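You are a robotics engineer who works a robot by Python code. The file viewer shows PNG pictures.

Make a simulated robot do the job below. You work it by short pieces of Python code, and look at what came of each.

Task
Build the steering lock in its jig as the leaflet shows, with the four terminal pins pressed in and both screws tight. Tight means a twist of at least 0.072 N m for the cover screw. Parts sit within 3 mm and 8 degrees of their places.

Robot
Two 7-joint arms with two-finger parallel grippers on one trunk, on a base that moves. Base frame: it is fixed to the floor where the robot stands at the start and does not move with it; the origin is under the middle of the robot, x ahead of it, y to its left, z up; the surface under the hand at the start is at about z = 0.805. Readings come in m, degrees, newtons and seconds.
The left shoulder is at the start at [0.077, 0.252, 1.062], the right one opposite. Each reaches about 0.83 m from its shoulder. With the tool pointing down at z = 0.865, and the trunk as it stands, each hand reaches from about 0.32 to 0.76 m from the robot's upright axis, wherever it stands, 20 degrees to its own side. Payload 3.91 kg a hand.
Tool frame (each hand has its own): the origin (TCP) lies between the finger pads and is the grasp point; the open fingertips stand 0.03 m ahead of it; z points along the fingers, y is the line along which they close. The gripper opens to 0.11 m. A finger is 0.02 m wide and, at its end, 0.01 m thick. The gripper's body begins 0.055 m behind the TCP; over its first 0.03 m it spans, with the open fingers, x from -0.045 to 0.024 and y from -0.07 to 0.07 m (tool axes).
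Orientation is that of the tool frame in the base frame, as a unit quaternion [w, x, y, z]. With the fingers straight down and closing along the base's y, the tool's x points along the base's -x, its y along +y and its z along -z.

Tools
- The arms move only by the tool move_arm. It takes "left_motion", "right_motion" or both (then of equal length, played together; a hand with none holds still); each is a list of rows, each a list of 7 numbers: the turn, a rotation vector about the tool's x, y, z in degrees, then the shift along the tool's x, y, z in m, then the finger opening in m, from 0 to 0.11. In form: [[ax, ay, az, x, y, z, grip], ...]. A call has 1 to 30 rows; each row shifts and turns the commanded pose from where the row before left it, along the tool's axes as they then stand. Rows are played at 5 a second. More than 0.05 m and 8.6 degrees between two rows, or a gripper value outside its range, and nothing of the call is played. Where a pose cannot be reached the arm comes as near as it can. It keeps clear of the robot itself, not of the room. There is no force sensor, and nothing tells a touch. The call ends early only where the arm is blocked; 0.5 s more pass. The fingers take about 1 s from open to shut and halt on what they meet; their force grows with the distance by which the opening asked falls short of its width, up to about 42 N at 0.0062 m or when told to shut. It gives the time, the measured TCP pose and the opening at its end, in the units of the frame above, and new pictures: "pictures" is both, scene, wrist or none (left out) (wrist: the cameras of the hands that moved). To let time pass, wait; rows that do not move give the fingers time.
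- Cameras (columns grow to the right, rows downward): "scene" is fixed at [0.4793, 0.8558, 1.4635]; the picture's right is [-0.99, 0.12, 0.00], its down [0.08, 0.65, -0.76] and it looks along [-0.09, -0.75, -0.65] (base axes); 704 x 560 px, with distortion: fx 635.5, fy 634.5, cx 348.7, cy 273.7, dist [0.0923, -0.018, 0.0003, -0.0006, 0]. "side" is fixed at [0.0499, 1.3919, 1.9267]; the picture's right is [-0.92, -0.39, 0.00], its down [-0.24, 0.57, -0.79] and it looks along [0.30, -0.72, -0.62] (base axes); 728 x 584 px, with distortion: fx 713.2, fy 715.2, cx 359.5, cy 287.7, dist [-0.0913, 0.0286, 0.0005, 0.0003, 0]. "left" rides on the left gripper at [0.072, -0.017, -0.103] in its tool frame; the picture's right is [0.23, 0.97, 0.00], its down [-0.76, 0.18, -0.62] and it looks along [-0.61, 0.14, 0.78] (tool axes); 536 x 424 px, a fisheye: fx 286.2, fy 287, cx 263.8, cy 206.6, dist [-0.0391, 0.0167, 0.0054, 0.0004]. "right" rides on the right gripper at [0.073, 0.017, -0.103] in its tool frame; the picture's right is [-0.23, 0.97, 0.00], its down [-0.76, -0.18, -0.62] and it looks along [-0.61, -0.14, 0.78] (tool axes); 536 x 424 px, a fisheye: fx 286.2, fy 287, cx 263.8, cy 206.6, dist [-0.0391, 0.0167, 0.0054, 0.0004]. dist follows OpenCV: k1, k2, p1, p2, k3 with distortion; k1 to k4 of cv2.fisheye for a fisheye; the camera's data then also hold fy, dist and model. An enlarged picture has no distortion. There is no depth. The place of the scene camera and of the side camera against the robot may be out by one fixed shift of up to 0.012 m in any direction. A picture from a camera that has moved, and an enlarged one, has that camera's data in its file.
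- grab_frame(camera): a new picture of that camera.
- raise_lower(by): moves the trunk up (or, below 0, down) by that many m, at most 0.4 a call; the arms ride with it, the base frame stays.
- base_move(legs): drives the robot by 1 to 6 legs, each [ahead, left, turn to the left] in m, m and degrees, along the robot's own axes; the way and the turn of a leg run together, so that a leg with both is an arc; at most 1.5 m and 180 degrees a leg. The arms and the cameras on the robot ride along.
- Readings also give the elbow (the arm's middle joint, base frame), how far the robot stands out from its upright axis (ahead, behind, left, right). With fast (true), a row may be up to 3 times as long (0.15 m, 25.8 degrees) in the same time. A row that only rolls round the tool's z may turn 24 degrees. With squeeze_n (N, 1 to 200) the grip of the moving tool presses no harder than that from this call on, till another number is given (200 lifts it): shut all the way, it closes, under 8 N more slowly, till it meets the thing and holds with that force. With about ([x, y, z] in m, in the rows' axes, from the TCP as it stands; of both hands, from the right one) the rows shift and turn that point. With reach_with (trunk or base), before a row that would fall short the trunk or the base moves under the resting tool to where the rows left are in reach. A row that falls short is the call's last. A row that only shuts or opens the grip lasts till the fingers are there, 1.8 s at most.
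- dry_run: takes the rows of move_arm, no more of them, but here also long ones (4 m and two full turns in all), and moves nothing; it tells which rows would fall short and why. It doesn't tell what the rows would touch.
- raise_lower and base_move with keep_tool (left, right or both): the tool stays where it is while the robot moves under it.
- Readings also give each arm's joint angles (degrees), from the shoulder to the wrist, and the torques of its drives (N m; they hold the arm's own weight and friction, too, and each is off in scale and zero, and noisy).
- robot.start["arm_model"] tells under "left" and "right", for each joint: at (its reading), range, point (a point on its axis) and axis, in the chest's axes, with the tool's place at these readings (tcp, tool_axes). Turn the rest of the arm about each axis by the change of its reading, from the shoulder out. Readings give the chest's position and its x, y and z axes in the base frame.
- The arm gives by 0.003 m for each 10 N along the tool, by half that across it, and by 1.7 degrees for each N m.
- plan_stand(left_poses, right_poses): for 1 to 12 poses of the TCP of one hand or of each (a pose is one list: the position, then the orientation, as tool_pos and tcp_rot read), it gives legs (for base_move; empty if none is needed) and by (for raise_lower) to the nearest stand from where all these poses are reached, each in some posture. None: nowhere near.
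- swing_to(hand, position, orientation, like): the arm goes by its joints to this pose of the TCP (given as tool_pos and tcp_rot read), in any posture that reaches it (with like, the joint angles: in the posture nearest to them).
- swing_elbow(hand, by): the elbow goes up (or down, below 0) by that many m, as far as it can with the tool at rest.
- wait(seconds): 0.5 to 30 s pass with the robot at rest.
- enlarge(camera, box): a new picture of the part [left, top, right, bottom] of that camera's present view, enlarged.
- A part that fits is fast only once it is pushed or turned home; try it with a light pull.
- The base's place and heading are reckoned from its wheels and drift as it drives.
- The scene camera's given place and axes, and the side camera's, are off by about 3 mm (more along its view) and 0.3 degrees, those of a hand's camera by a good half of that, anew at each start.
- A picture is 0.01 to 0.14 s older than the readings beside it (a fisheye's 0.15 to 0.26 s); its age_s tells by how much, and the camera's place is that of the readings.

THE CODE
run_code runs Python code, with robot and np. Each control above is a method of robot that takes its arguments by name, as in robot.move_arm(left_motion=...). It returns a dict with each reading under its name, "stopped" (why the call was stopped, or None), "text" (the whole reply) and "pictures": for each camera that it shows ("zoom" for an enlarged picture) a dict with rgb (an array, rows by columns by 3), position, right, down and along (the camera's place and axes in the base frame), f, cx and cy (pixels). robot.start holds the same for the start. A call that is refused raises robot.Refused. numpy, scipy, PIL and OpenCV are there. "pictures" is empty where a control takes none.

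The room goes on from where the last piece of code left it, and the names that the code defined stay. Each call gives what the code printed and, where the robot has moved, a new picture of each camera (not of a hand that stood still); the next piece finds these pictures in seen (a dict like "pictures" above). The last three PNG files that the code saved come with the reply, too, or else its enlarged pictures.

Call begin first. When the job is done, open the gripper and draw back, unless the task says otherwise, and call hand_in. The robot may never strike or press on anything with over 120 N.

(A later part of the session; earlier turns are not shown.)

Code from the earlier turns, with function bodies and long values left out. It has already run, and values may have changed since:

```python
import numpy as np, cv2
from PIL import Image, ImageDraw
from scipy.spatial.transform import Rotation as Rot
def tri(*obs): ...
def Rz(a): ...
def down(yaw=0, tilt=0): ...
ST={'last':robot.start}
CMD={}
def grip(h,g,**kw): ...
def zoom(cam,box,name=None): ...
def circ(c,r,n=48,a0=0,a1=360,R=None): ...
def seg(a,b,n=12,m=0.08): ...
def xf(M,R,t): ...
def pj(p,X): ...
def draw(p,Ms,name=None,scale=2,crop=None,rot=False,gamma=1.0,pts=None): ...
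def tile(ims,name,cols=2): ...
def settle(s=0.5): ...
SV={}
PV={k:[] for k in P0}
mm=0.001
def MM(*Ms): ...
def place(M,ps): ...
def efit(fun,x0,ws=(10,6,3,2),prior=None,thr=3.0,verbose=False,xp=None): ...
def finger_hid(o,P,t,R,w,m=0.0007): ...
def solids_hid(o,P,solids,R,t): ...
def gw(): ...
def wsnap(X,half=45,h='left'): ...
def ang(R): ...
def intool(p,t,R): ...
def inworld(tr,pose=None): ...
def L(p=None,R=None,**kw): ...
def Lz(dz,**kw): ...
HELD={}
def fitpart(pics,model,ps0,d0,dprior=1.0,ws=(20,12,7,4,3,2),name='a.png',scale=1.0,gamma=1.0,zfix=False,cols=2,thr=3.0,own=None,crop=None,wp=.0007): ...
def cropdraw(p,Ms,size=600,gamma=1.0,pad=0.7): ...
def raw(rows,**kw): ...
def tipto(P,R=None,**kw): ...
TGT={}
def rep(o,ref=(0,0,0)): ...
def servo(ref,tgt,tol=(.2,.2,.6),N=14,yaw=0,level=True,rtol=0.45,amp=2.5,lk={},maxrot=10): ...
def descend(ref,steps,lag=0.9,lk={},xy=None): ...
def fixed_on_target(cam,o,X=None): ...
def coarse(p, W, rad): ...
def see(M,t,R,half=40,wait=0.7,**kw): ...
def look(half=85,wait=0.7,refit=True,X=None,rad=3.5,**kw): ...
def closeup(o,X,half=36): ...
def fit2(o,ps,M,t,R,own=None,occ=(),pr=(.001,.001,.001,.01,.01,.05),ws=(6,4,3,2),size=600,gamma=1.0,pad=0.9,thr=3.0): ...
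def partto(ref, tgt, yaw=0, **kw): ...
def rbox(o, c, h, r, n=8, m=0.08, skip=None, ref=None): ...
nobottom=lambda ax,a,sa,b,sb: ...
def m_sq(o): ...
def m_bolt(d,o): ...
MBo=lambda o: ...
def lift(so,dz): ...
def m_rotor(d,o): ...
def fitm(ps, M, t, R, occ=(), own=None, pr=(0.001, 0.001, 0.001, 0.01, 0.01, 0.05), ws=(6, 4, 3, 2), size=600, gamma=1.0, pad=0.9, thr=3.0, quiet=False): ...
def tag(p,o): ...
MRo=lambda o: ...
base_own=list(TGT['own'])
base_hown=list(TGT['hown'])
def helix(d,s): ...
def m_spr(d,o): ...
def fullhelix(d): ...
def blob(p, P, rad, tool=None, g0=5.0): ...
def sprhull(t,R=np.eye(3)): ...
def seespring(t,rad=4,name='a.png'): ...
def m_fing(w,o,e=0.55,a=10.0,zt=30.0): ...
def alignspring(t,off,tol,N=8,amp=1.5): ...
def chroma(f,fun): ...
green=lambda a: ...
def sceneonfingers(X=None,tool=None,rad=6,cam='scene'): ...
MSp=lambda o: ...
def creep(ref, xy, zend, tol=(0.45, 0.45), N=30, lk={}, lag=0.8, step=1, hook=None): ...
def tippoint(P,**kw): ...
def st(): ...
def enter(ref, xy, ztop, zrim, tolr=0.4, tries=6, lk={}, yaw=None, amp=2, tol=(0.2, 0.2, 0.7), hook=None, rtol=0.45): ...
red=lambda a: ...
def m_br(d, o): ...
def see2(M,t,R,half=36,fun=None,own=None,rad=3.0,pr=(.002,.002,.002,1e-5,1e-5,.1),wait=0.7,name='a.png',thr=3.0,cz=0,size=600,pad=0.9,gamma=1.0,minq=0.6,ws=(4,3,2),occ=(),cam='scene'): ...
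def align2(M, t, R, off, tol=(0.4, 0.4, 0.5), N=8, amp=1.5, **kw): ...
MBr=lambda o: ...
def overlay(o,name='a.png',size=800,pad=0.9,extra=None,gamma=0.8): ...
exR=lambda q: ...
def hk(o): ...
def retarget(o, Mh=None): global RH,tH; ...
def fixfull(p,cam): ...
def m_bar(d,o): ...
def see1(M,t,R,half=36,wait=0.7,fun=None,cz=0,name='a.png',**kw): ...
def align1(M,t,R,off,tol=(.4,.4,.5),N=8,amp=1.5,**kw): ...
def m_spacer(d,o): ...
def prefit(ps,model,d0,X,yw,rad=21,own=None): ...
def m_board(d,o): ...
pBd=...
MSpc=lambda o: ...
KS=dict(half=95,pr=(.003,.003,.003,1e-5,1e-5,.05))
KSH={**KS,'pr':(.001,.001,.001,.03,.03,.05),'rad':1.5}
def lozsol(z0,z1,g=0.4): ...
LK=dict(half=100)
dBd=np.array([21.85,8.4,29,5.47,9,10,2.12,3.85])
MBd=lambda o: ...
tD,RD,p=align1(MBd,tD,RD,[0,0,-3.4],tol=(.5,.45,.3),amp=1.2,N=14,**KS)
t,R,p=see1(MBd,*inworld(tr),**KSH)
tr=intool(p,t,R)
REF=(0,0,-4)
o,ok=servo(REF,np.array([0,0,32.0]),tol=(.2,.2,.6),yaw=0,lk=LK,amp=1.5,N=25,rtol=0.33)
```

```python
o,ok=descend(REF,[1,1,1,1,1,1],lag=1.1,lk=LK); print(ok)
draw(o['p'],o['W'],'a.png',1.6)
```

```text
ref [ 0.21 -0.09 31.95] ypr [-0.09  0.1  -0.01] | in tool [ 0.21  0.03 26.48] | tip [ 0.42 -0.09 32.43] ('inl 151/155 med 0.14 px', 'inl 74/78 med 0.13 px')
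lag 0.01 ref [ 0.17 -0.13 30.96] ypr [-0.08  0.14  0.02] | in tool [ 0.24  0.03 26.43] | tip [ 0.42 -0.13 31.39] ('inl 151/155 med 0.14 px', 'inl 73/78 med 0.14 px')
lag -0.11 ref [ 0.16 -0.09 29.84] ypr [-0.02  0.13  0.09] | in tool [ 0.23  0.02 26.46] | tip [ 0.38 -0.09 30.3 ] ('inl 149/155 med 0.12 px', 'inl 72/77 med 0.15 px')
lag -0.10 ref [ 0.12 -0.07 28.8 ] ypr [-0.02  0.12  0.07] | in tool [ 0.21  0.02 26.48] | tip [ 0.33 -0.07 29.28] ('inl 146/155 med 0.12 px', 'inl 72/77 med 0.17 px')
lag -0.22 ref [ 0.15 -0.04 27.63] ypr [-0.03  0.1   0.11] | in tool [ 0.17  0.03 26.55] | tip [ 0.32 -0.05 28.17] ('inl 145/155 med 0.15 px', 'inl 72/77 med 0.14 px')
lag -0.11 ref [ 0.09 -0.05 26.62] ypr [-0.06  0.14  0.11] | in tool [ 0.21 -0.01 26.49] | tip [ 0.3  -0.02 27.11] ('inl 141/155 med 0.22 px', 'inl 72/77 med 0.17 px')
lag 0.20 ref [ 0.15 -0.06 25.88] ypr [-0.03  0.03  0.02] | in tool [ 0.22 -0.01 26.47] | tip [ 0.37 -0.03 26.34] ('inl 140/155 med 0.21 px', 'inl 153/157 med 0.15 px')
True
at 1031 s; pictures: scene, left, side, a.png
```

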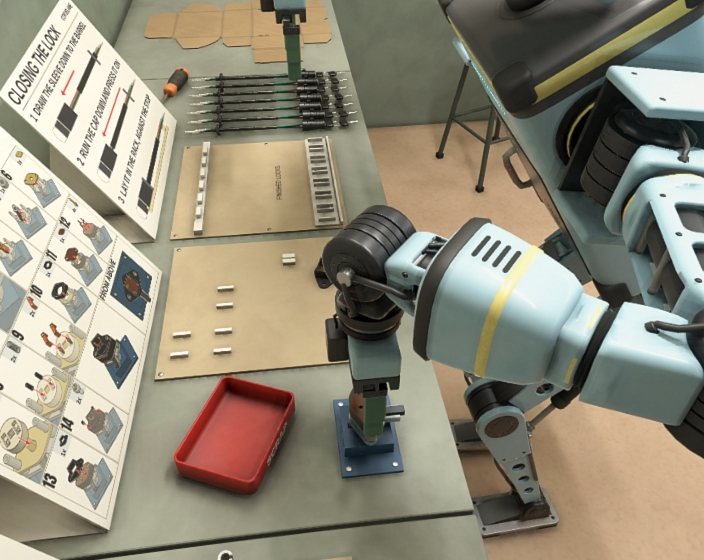

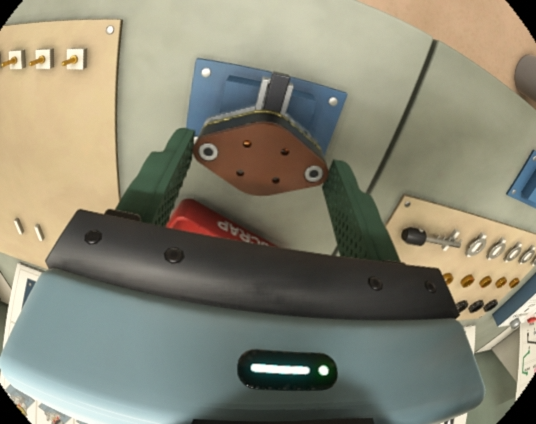

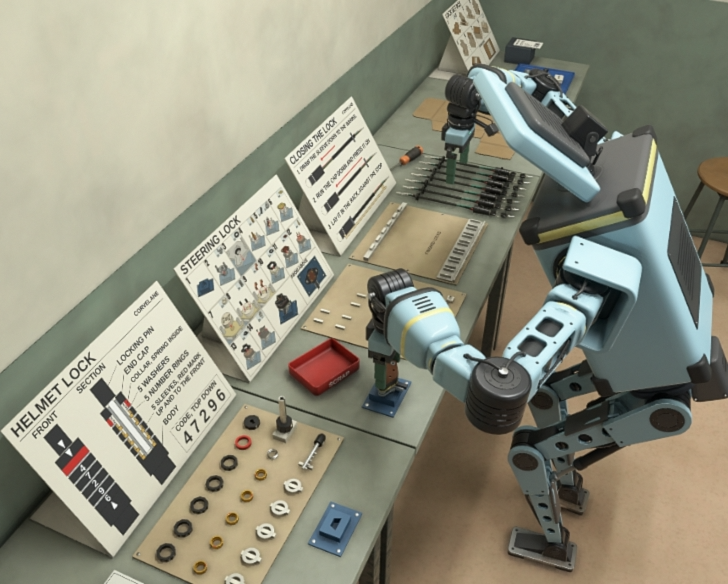

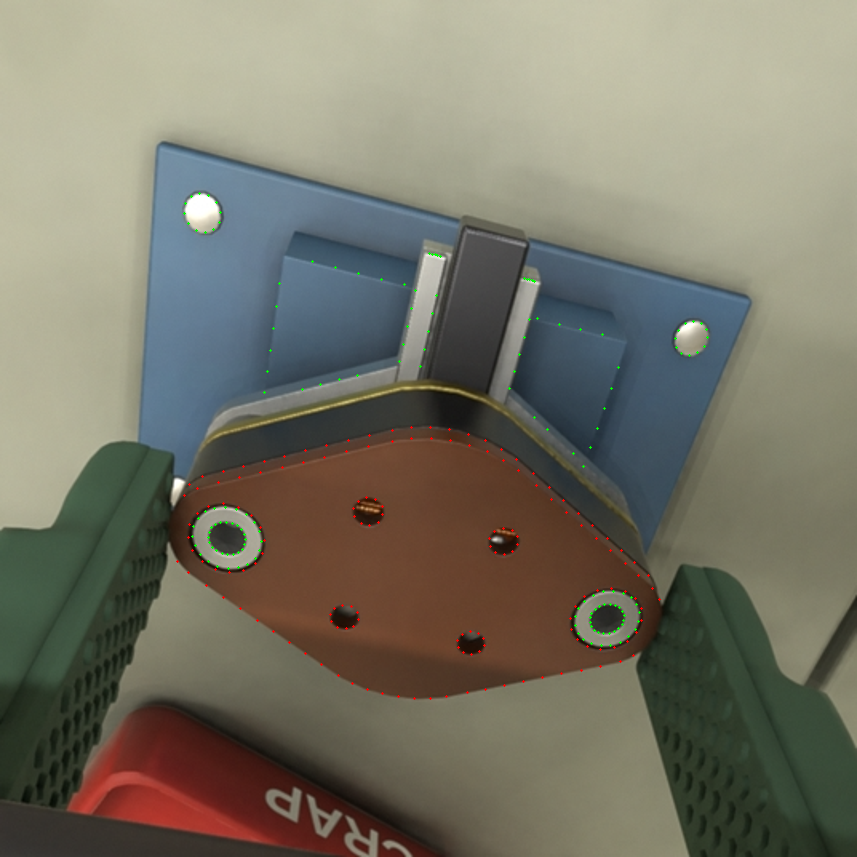

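```python
tD,RD=o['part']
grip('left',0.082,squeeze_n=200); settle(0.5); HELD.clear()
raw([(0,0,4)]*3); Lz(0.012,quiet=True)
SPC=lozsol(10.5,29.5)
TGT['own']=base_own+SPC; TGT['hown']=base_hown+SPC
o=look(**LK); retarget(o); o=look(wait=0,**LK); rep(o)
pcD0=tag(closeup(o,tD,75),o)
tD,RD,ims=fitm([pcD0],MBd,tD,RD,pad=0.62,size=800)
tile(ims,'a.png',1)
ims=[]; X=np.array([0.3745,0.1472,0.820])
for q in PV['pin1']+[SV[k]['scene'] for k in 'CEF']:
    uv=pj(q,X[None])[0]; h=q['f']*0.016/np.linalg.norm(q['position']-X)
    if 0<uv[0]<q['rgb'].shape[1] and 0<uv[1]<q['rgb'].shape[0]: ims.append(draw(q,[X[None]],scale=300/h,crop=(uv[0]-h,uv[1]-h,uv[0]+h,uv[1]+h)))
tile(ims,'b.png',3)
z=zoom('scene',(78,215,108,239)); Image.fromarray(z['rgb']).rotate(-65,expand=True).save('c.png')
```

```text
left t 1032.1 pos [0.4074 0.3997 0.8937] yaw/tilt/roll [-0.11 -0.    0.23] grip 0.0822 meas-cmd mm [ 0.2  0.2 -2.1] rot [-0.12  0.03  0.  ]
housing in jig [-0.33 -0.05 17.1 ] [-0.26  0.    0.  ] inl 160/164 med 0.16 px
tip [-0.26  0.08 50.08] ('', 'inl 161/164 med 0.16 px')
fitm at [ 0.15  0.07 29.88] ypr [-0.03 -0.13  0.11] inl 158/163 med 0.14 px [163]
at 1035 s; pictures: scene, left, side, a.png, b.png, c.png
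```

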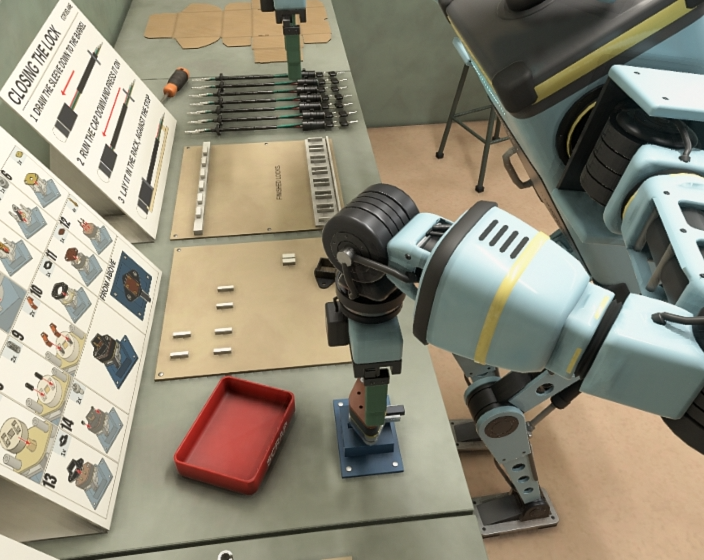

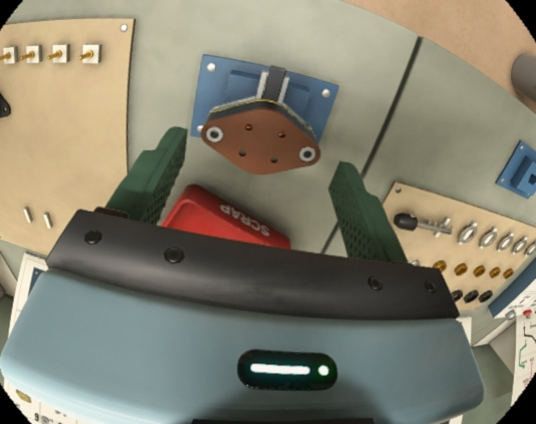

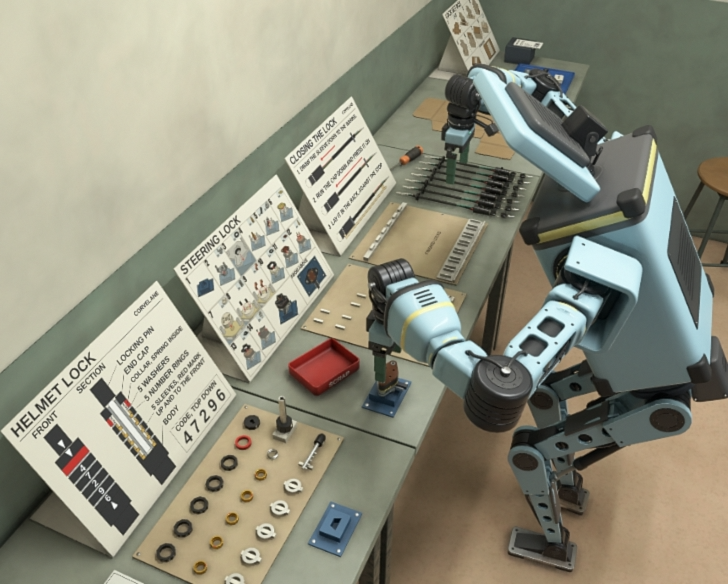

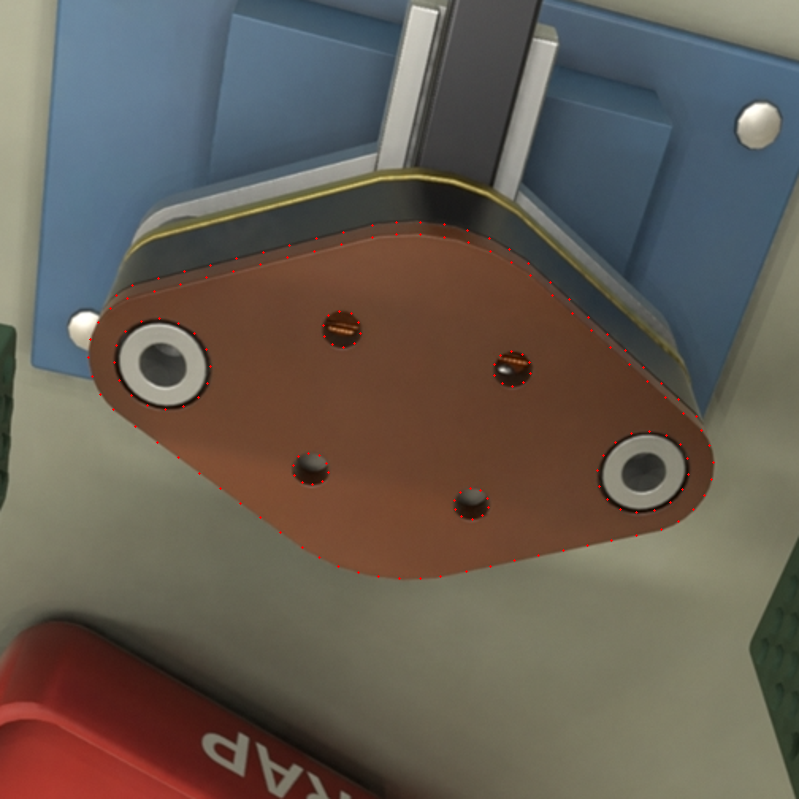

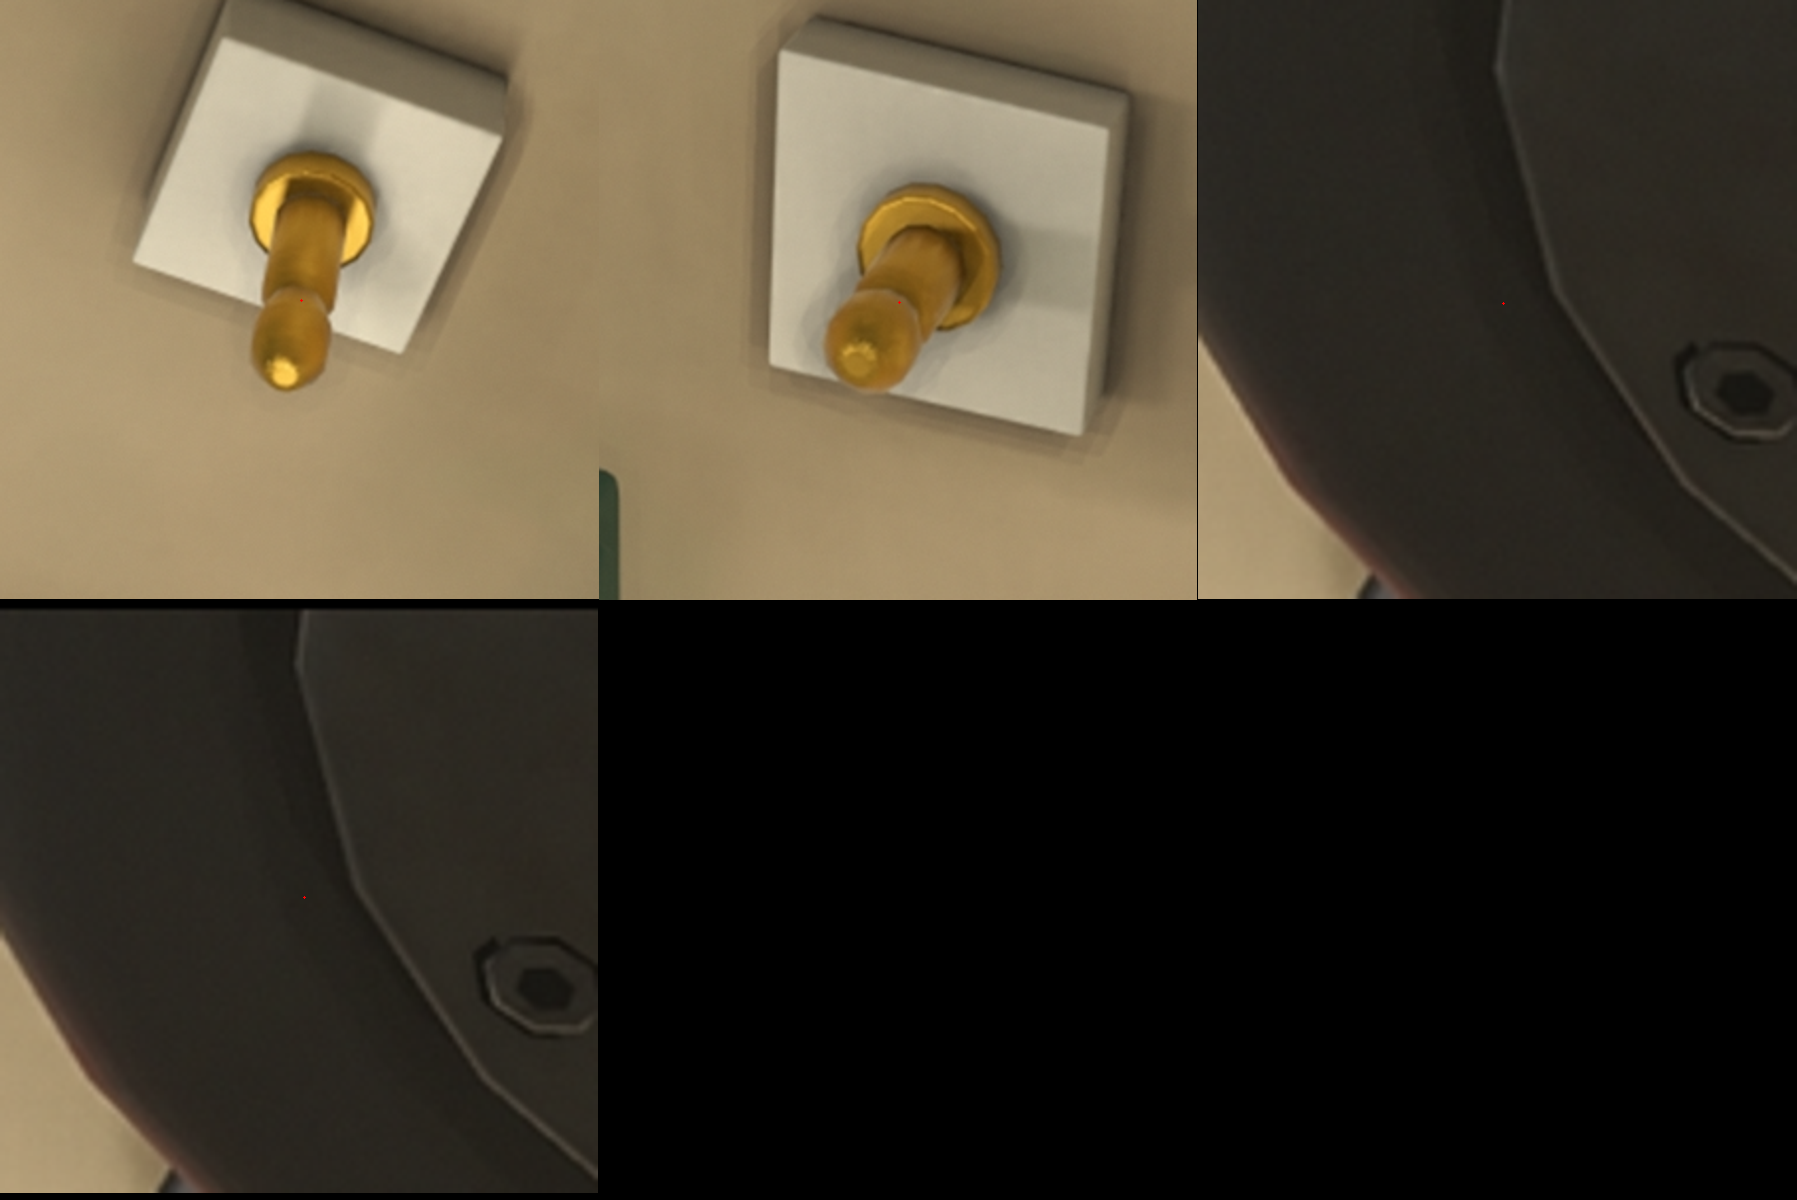

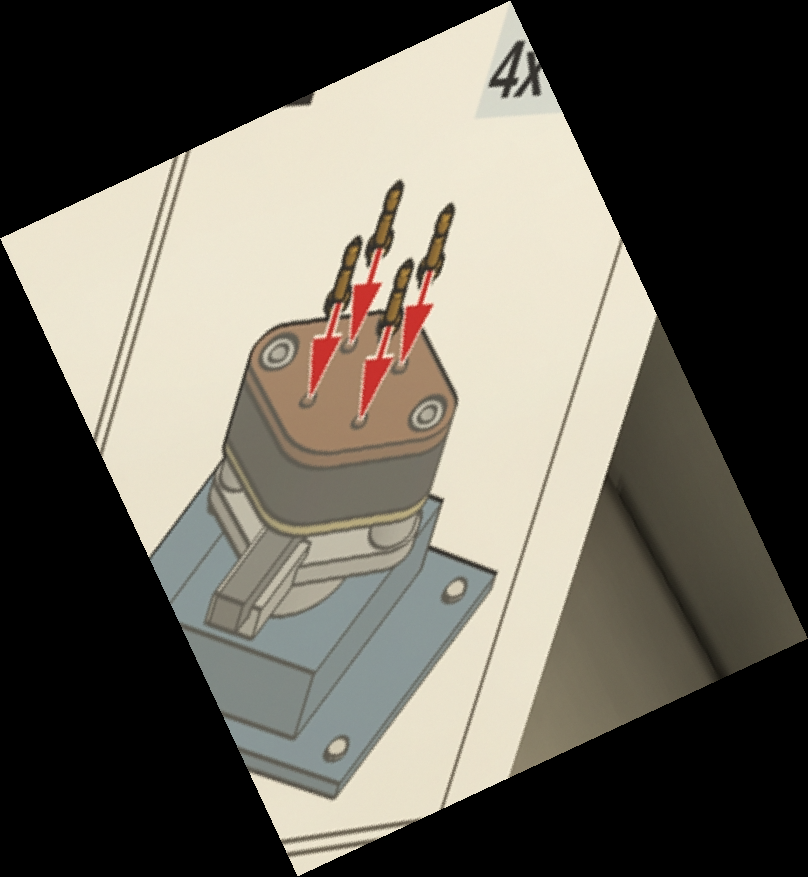

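```python
tippoint([0,0,52],R=down(80),g=0.04,quiet=True); grip('left',0.04)
o=look(**LK); rep(o); pcD1=tag(closeup(o,tD,70),o); f,Wt=fixed_on_target('scene',o); tag(f,o)
t1,R1,ims=fitm([pcD1],MBd,tD,RD,pad=0.62,size=600); t1,R1,ims=fitm([pcD0,pcD1,f],MBd,tD,RD,pad=0.62,size=600); tile(ims,'b.png',3)
L([0.407,0.400,0.94],quiet=True,g=0.014)
X=np.array([0.3760,0.2505,0.8125])
L([X[0],X[1]+0.005,0.94],down(80),quiet=True); tipto(X+[0.001,0.005,0.034],step=0.02); grip('left',0.014); print(ST['last']['left_joint angles'])
settle(0.7); p=wsnap(X+[0,0,0.006],36); f=sceneonfingers(X=X+[0,0,0.018]); p['tool']=p['cmd']['left']
tile([draw(p,[X[None]],scale=1.5),draw(f,[X[None],f['Wf']],scale=1.4)],'a.png')
```

```text
left t 1037.9 pos [0.4069 0.398  0.9207] yaw/tilt/roll [80.02  0.07  0.09] grip 0.0399 meas-cmd mm [ 0.  -1.7 -0.8] rot [0.09 0.07 0.02]
tip [-0.5  -0.01 52.06] ('', 'inl 160/163 med 0.18 px')
scene trim [ 0.12 -0.   -0.07] inl 163/199 med 0.25 px
fitm at [-0.   -0.01 30.17] ypr [-0.08 -0.15 -0.2 ] inl 137/147 med 0.22 px [147]
fitm at [ 0.04  0.05 30.08] ypr [-0.06 -0.03 -0.04] inl 432/471 med 0.22 px [163, 147, 161]
left t 1042.1 pos [0.3768 0.2547 0.8753] yaw/tilt/roll [79.86  0.06  0.25] grip 0.0139 meas-cmd mm [-0.2 -0.8 -1.2] rot [ 0.1   0.24 -0.14]
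left t 1042.4 pos [0.377  0.2548 0.8758] yaw/tilt/roll [79.86  0.07  0.09] grip 0.0139 meas-cmd mm [ 0.  -0.7 -0.7] rot [ 0.09  0.07 -0.14]
[120.2, 63.5, -88.6, 135.0, 89.5, -90.5, 151.4]
at 1043 s; pictures: scene, left, side, b.png, a.png
```

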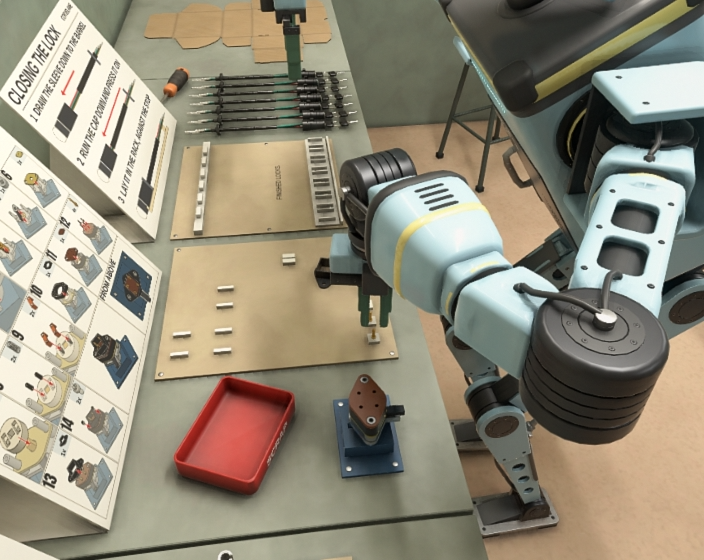

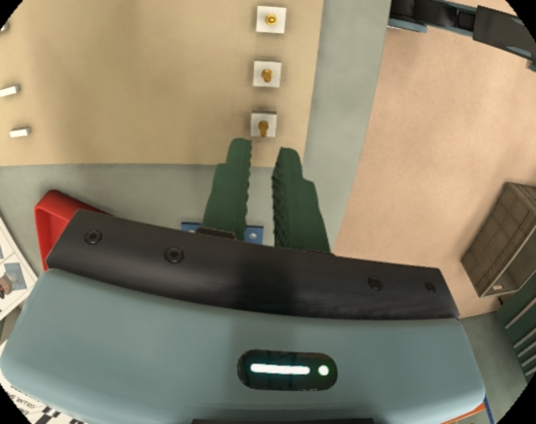

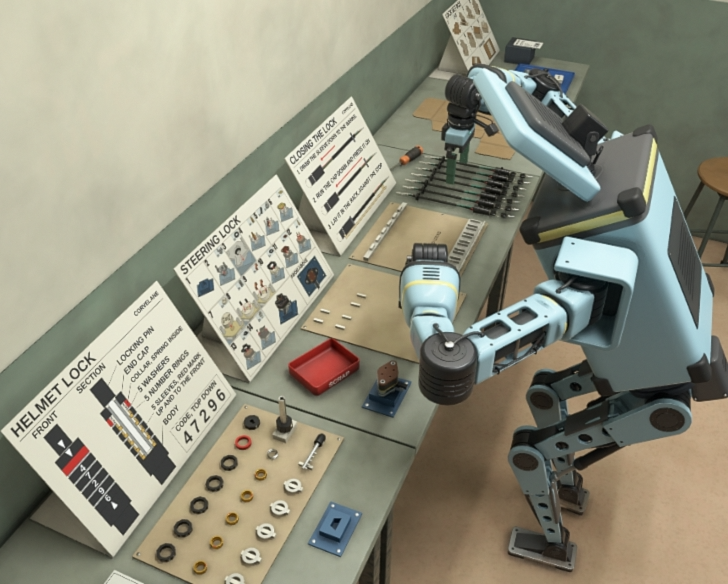

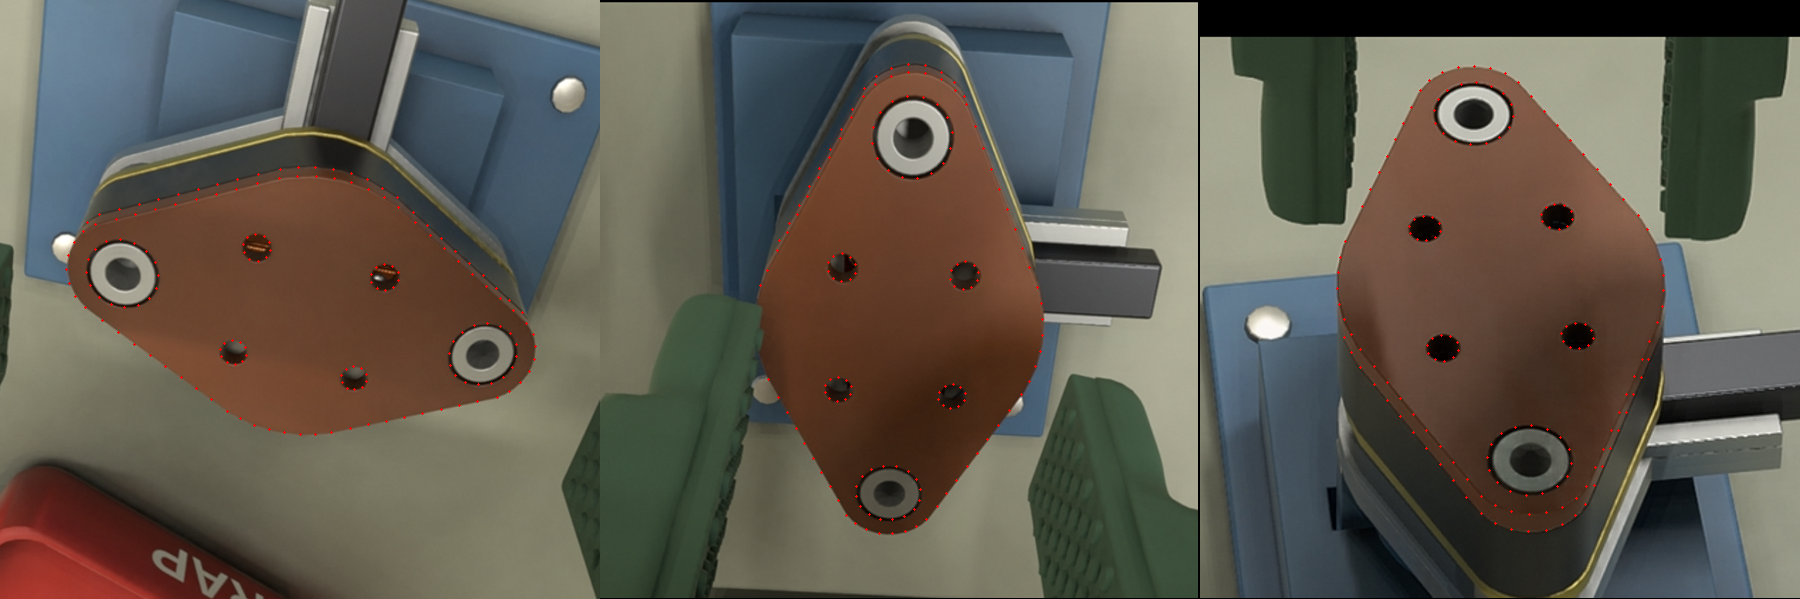

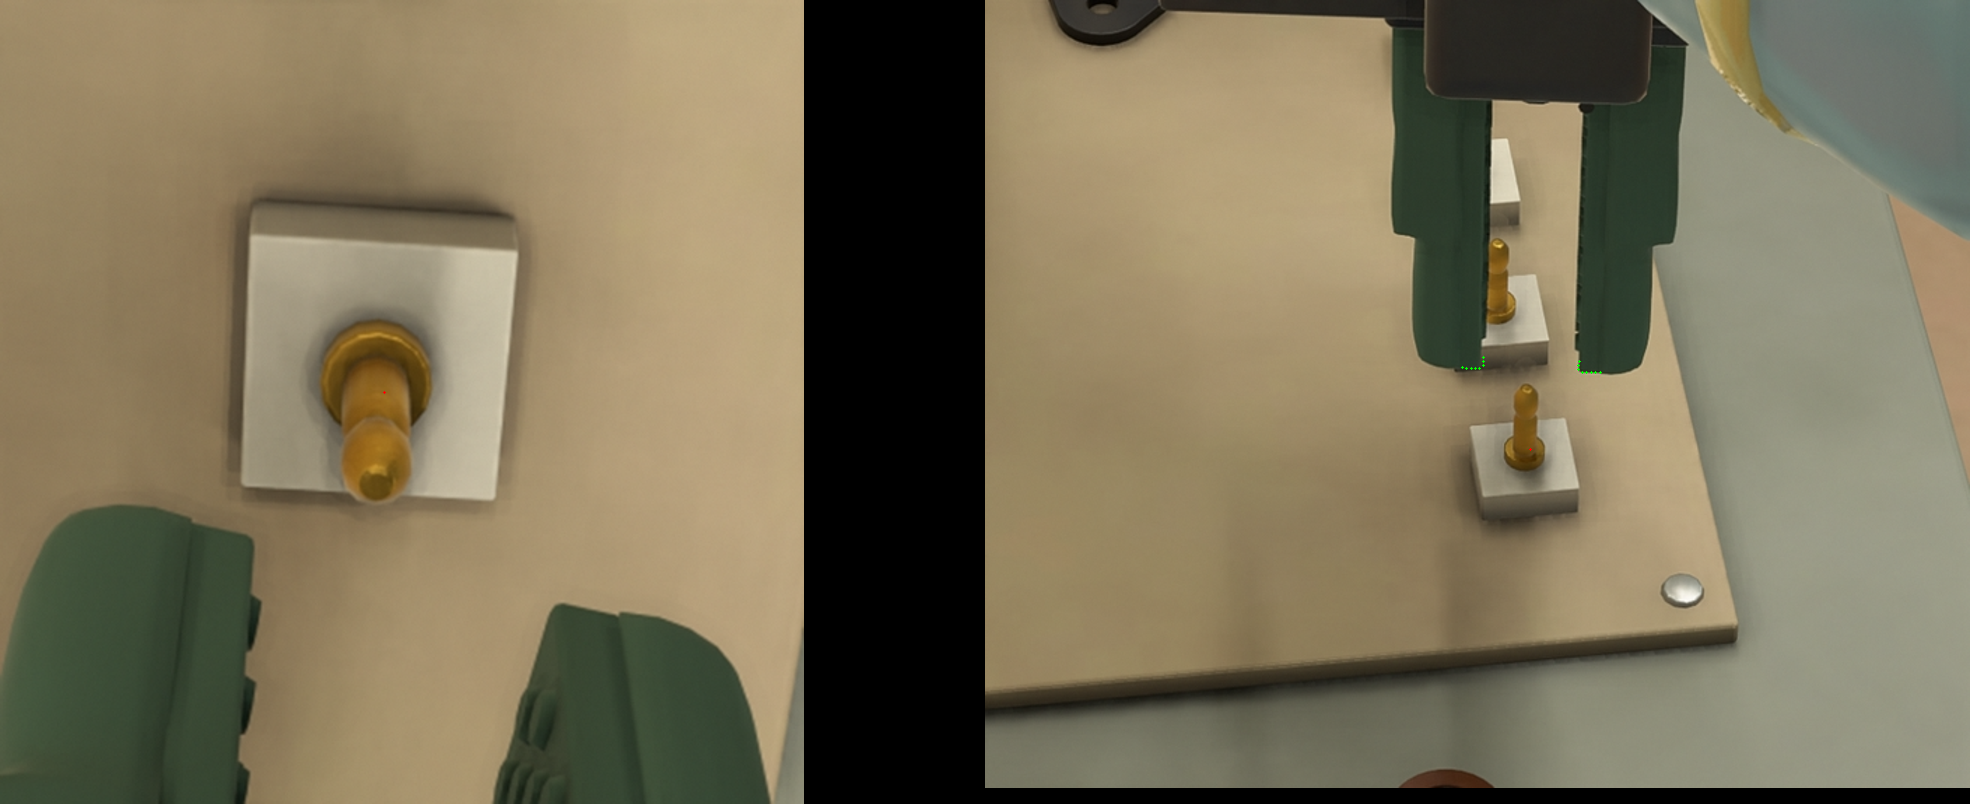

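```python
lib19='''
def revcand(prof,o,n=24,ns=0.9,ref=None):
    ref=prof if ref is None else ref
    az=np.degrees(np.arctan2(o[1],o[0])); M=[]; Nn=[]
    for (r,z),(r0,z0) in zip(prof,ref):
        if r0>0.2: M.append(circ([0,0,z],r,max(8,int(n*r0/3)),az,az+360))
    for i in range(len(prof)-1):
        (r0,z0),(r1,z1)=prof[i],prof[i+1]; L_=abs(ref[i+1][1]-ref[i][1])
        if L_<0.9: continue
        k=(r1-r0)/(z1-z0); c=(r0+k*(o[2]-z0))/np.hypot(o[0],o[1]); kr=(ref[i+1][0]-ref[i][0])/(ref[i+1][1]-ref[i][1])
        if abs((ref[i][0]+kr*(o[2]-ref[i][1]))/np.hypot(o[0],o[1]))>=0.97: continue
        for s in(-1,1):
            a=np.radians(az)+s*np.arccos(np.clip(c,-1,1)); u=np.array([np.cos(a),np.sin(a)])
            M.append(seg((*(r0*u),z0),(*(r1*u),z1),max(2,int(L_/ns)),0.15 if L_<4 else 0.06))
    return np.vstack(M)
def revhit(prof,o,P):
    zs=np.concatenate([np.linspace(prof[i][1],prof[i+1][1],max(2,int(abs(prof[i+1][1]-prof[i][1])/0.15))) for i in range(len(prof)-1)])
    rs=np.concatenate([np.linspace(prof[i][0],prof[i+1][0],max(2,int(abs(prof[i+1][1]-prof[i][1])/0.15))) for i in range(len(prof)-1)])
    u=(zs[None]-o[2])/(P[:,2:3]-o[2]); x=o[0]+u*(P[:,:1]-o[0]); y=o[1]+u*(P[:,1:2]-o[1])
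    return (np.hypot(x,y)<rs[None]).any(1)
def revsil(prof,o,ref=None,skip=None):
    ref=prof if ref is None else ref
    C=revcand(ref,o); n=np.cross(C[:,3:],o-C[:,:3]); n/=np.linalg.norm(n,axis=1)[:,None]
    keep=revhit(ref,o,C[:,:3]+n*0.07)!=revhit(ref,o,C[:,:3]-n*0.07)
    keep&=revhit(ref,o,C[:,:3]+n*0.45)!=revhit(ref,o,C[:,:3]-n*0.45)
    if skip: keep&=~skip(C[:,:3])
    return MM(revcand(prof,o,ref=ref)[keep])
gold=lambda a:160*(a[...,0]-a[...,2])/(a[...,0]+a[...,2]+12)
'''
exec(lib19); open('lib19.py','w').write(lib19)
def pinprof(d,low=None):
    rc,hc,rs,zs,rt,H=d; pr=[(rc,0),(rc,hc),(rs,hc+0.01),(rs,zs),(rt,H)]
    return (list(low) if low else [])+pr
dPin0=np.array([3.25,1.5,2.0,14,1.1,16])
def m_pin(d,o): return revsil(pinprof(d),o,pinprof(dPin0),skip=lambda P:(abs(P[:,2]-9.5)<1.6))
pg,fg=chroma(p,gold),chroma(f,gold); obs=[]
for q in(pg,fg):
    d,s=coarse(q,place(m_pin(dPin0,(q['position']-X)*1000),[*X,0]),25); obs.append((q,pj(q,X[None])[0]+d))
X1,res=tri(*obs); print(X1,res)
pPin,dPin,qs=fitpart([pg,fg],m_pin,[*X1,0],dPin0,dprior=[.5,.5,.5,1,.5,1],ws=(5,4,4,3,2),name='a.png',crop=800,wp=.0002,thr=4)
```

```text
[0.3767 0.25   0.8104] [0.1411 0.1411]
inl 89/102 med 0.27 px pose [376.58 249.6  811.82] 14.4 dims [ 3.31  1.61  1.94 13.42  1.07 15.55]
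 cam shifts [[0.0, 0.01, -0.01, 0.01], [-0.31, -0.59, 0.91, -0.01]]
at 1043 s; pictures: a.png
```

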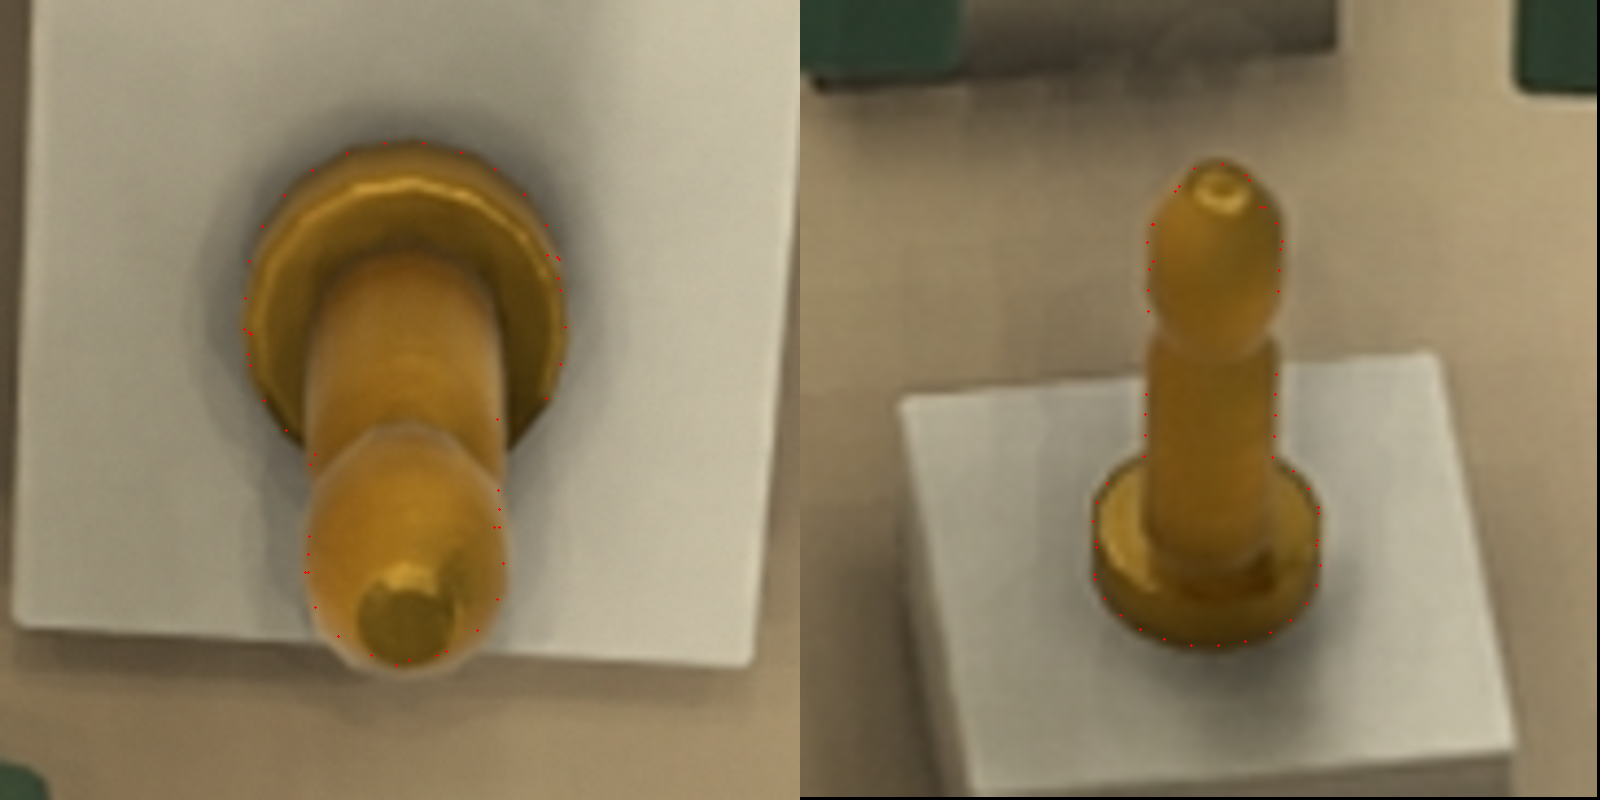

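```python
dPin=dPin0=np.array([3.27,1.55,1.98,13.5,1.05,15.55]); MPin=lambda o:m_pin(dPin,o)
KP=dict(fun=gold,cz=6,thr=4.0,pr=(.002,.002,.002,1e-5,1e-5,1e-5),pad=0.8)
RPK=Rz(-10)   # part axes: x along the closing line, y away from the hand camera
def pinpick(X):
    t,R,ps=see2(MPin,X,RPK,rad=4,**KP)
    tipto(t+R@np.array([0,5,19.5])*mm,step=0.006,quiet=True,g=0.010); grip('left',0.010)
    t,R,ps=align2(MPin,t,R,[0,5,19.5],tol=(.6,.8,.7),**KP)
    raw([(0,0,-3)]*4+[(0,0,-1)])
    t,R,ps=align2(MPin,t,R,[0,5,6.5],tol=(.3,.7,.7),amp=1.0,N=12,rad=2,**KP)
    t2,R2,ps=see2(MPin,t,R,rad=0,wait=0,**{**KP,'pr':(.002,.002,.002,.05,.05,1e-5)})
    return t,R,ps
tN,RN,ps=pinpick(X1)
```

```text
part [0.3766 0.25   0.8107] ypr [-10.  -0.  -0.] tip-part [ 0.35  5.5  35.79] inl 64/97 med 0.62 px [45, 52] fingers 10/16 
left t 1045.1 pos [0.3779 0.2543 0.8588] yaw/tilt/roll [79.86  0.07  0.09] grip 0.01 meas-cmd mm [ 0.4 -0.6 -1.4] rot [ 0.09  0.07 -0.14]
part [0.3762 0.2501 0.811 ] ypr [-10.   0.  -0.] tip-part [ 1.34  4.83 19.22] inl 70/100 med 0.43 px [48, 52] fingers 13/16 
part [0.3765 0.2499 0.8111] ypr [-10.  -0.  -0.] tip-part [1.06 5.08 6.06] inl 56/102 med 0.60 px [50, 52] fingers 13/16 
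Traceback (most recent call last):
  File "code154", line 12, in <module>
    tN,RN,ps=pinpick(X1)
             ~~~~~~~^^^^
  File "code154", line 9, in pinpick
    t,R,ps=align2(MPin,t,R,[0,5,6.5],tol=(.3,.7,.7),amp=1.0,N=12,rad=2,**KP)
           ~~~~~~^^^^^^^^^^^^^^^^^^^^^^^^^^^^^^^^^^^^^^^^^^^^^^^^^^^^^^^^^^^
Short: poor fit inl 56/102 med 0.60 px
at 1048 s; pictures: scene, left, side, a.png
```

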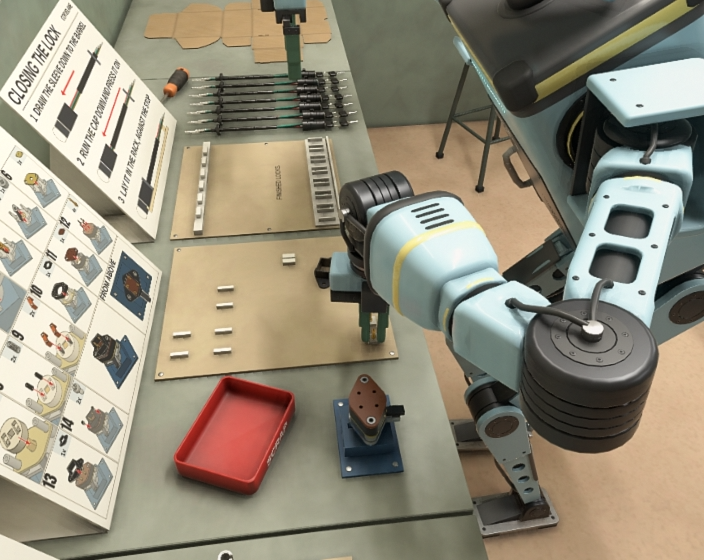

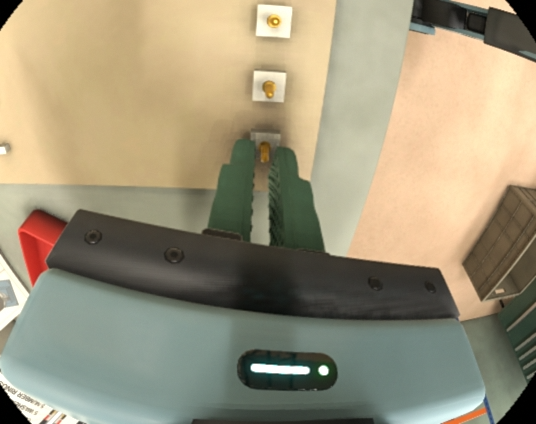

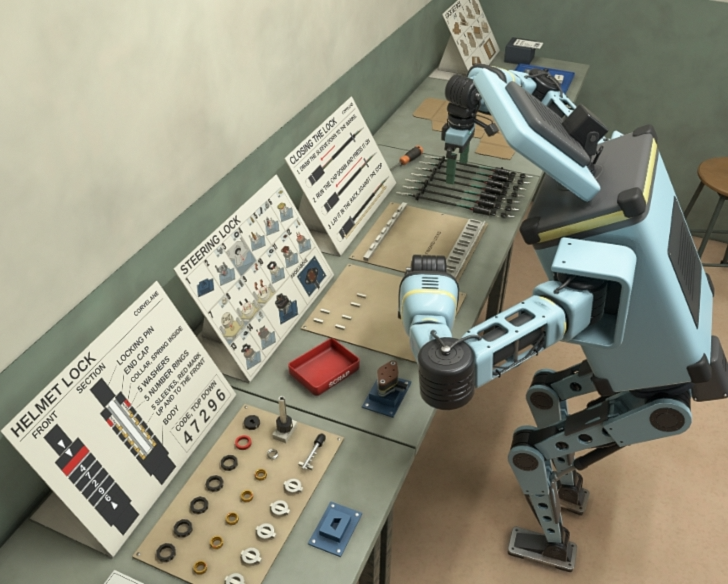

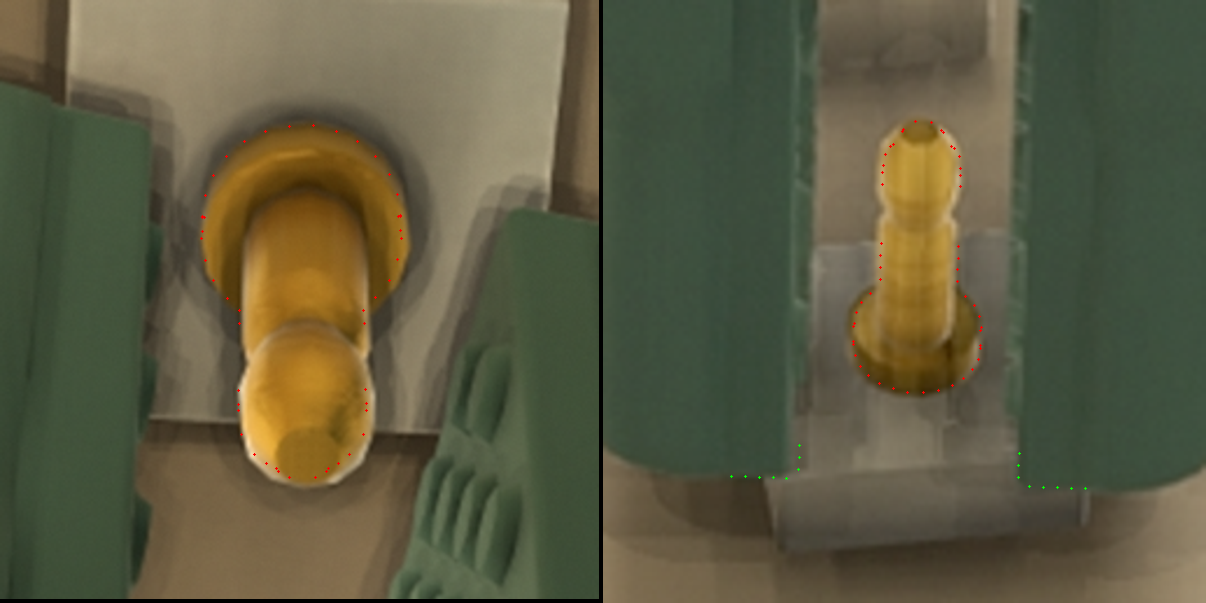

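```python
def fitdims(ps,model,t,R,d0,dpr,own=None,ws=(4,3,2,2),thr=3.0,pr=(.002,.002,.002,1e-5,1e-5,1e-5),name='a.png',size=700,pad=0.75,gamma=1.0):
    os_=[R.T@(q['position']-t)*1000 for q in ps]; vis=[]
    for q,o_ in zip(ps,os_):
        P=xf(model(d0,o_),R,t)[:,:3]; vis.append(~(finger_hid(q['position'],P,*q['tool'],q['w'],0.0003)|solids_hid(q['position'],P,own or [],R,t)))
    g=lambda x:(t+x[:3],Rot.from_rotvec(x[3:6]).as_matrix()@R)
    fun=lambda x:[(q,xf(model(x[6:],o_)[v],g(x)[1],g(x)[0])) for q,o_,v in zip(ps,os_,vis)]
    x,info=efit(fun,np.r_[np.zeros(6),d0],ws=ws,prior=list(pr)+list(np.broadcast_to(dpr,len(d0))),thr=thr)
    print(info,'shift',(x[:3]*1000).round(2),np.degrees(x[3:6]).round(2),'dims',x[6:].round(2))
    if name: tile([cropdraw(q,[W],size,gamma,pad) for q,W in fun(x)],name)
    return (*g(x),x[6:])
tN=np.array([0.3765,0.2499,0.8111]); RN=RPK
p=wsnap(tN+[0,0,.006],36); p['tool']=p['cmd']['left']; f=sceneonfingers()
def pinprof(d,low=None):
    rc,hc,rs,zs,rt,H=d; pr=[(rc,0),(rc,hc),(rs,hc+0.01),(rs,zs),((rs*0.62+rt*0.38),(zs*0.45+H*0.55)),(rt,H)]
    return (list(low) if low else [])+pr
dPin0=np.array([3.4,1.55,2.05,13.4,1.0,15.7])
t1,_,d1=fitdims([p,f],m_pin,tN,RN,dPin0,[.3,.3,.3,.5,.3,.5],name='a.png')
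t2,_,d2=fitdims([chroma(p,gold),chroma(f,gold)],m_pin,tN,RN,dPin0,[.3,.3,.3,.5,.3,.5],name='b.png',thr=4)
```

```text
inl 84/113 med 0.57 px shift [-0.14 -0.03  0.14] [ 0. -0.  0.] dims [ 3.38  1.49  2.08 13.45  0.9  15.37]
inl 77/113 med 0.50 px shift [-0.14 -0.07  0.2 ] [ 0. -0. -0.] dims [ 3.39  1.77  1.89 13.58  1.31 15.03]
at 1048 s; pictures: a.png, b.png
```

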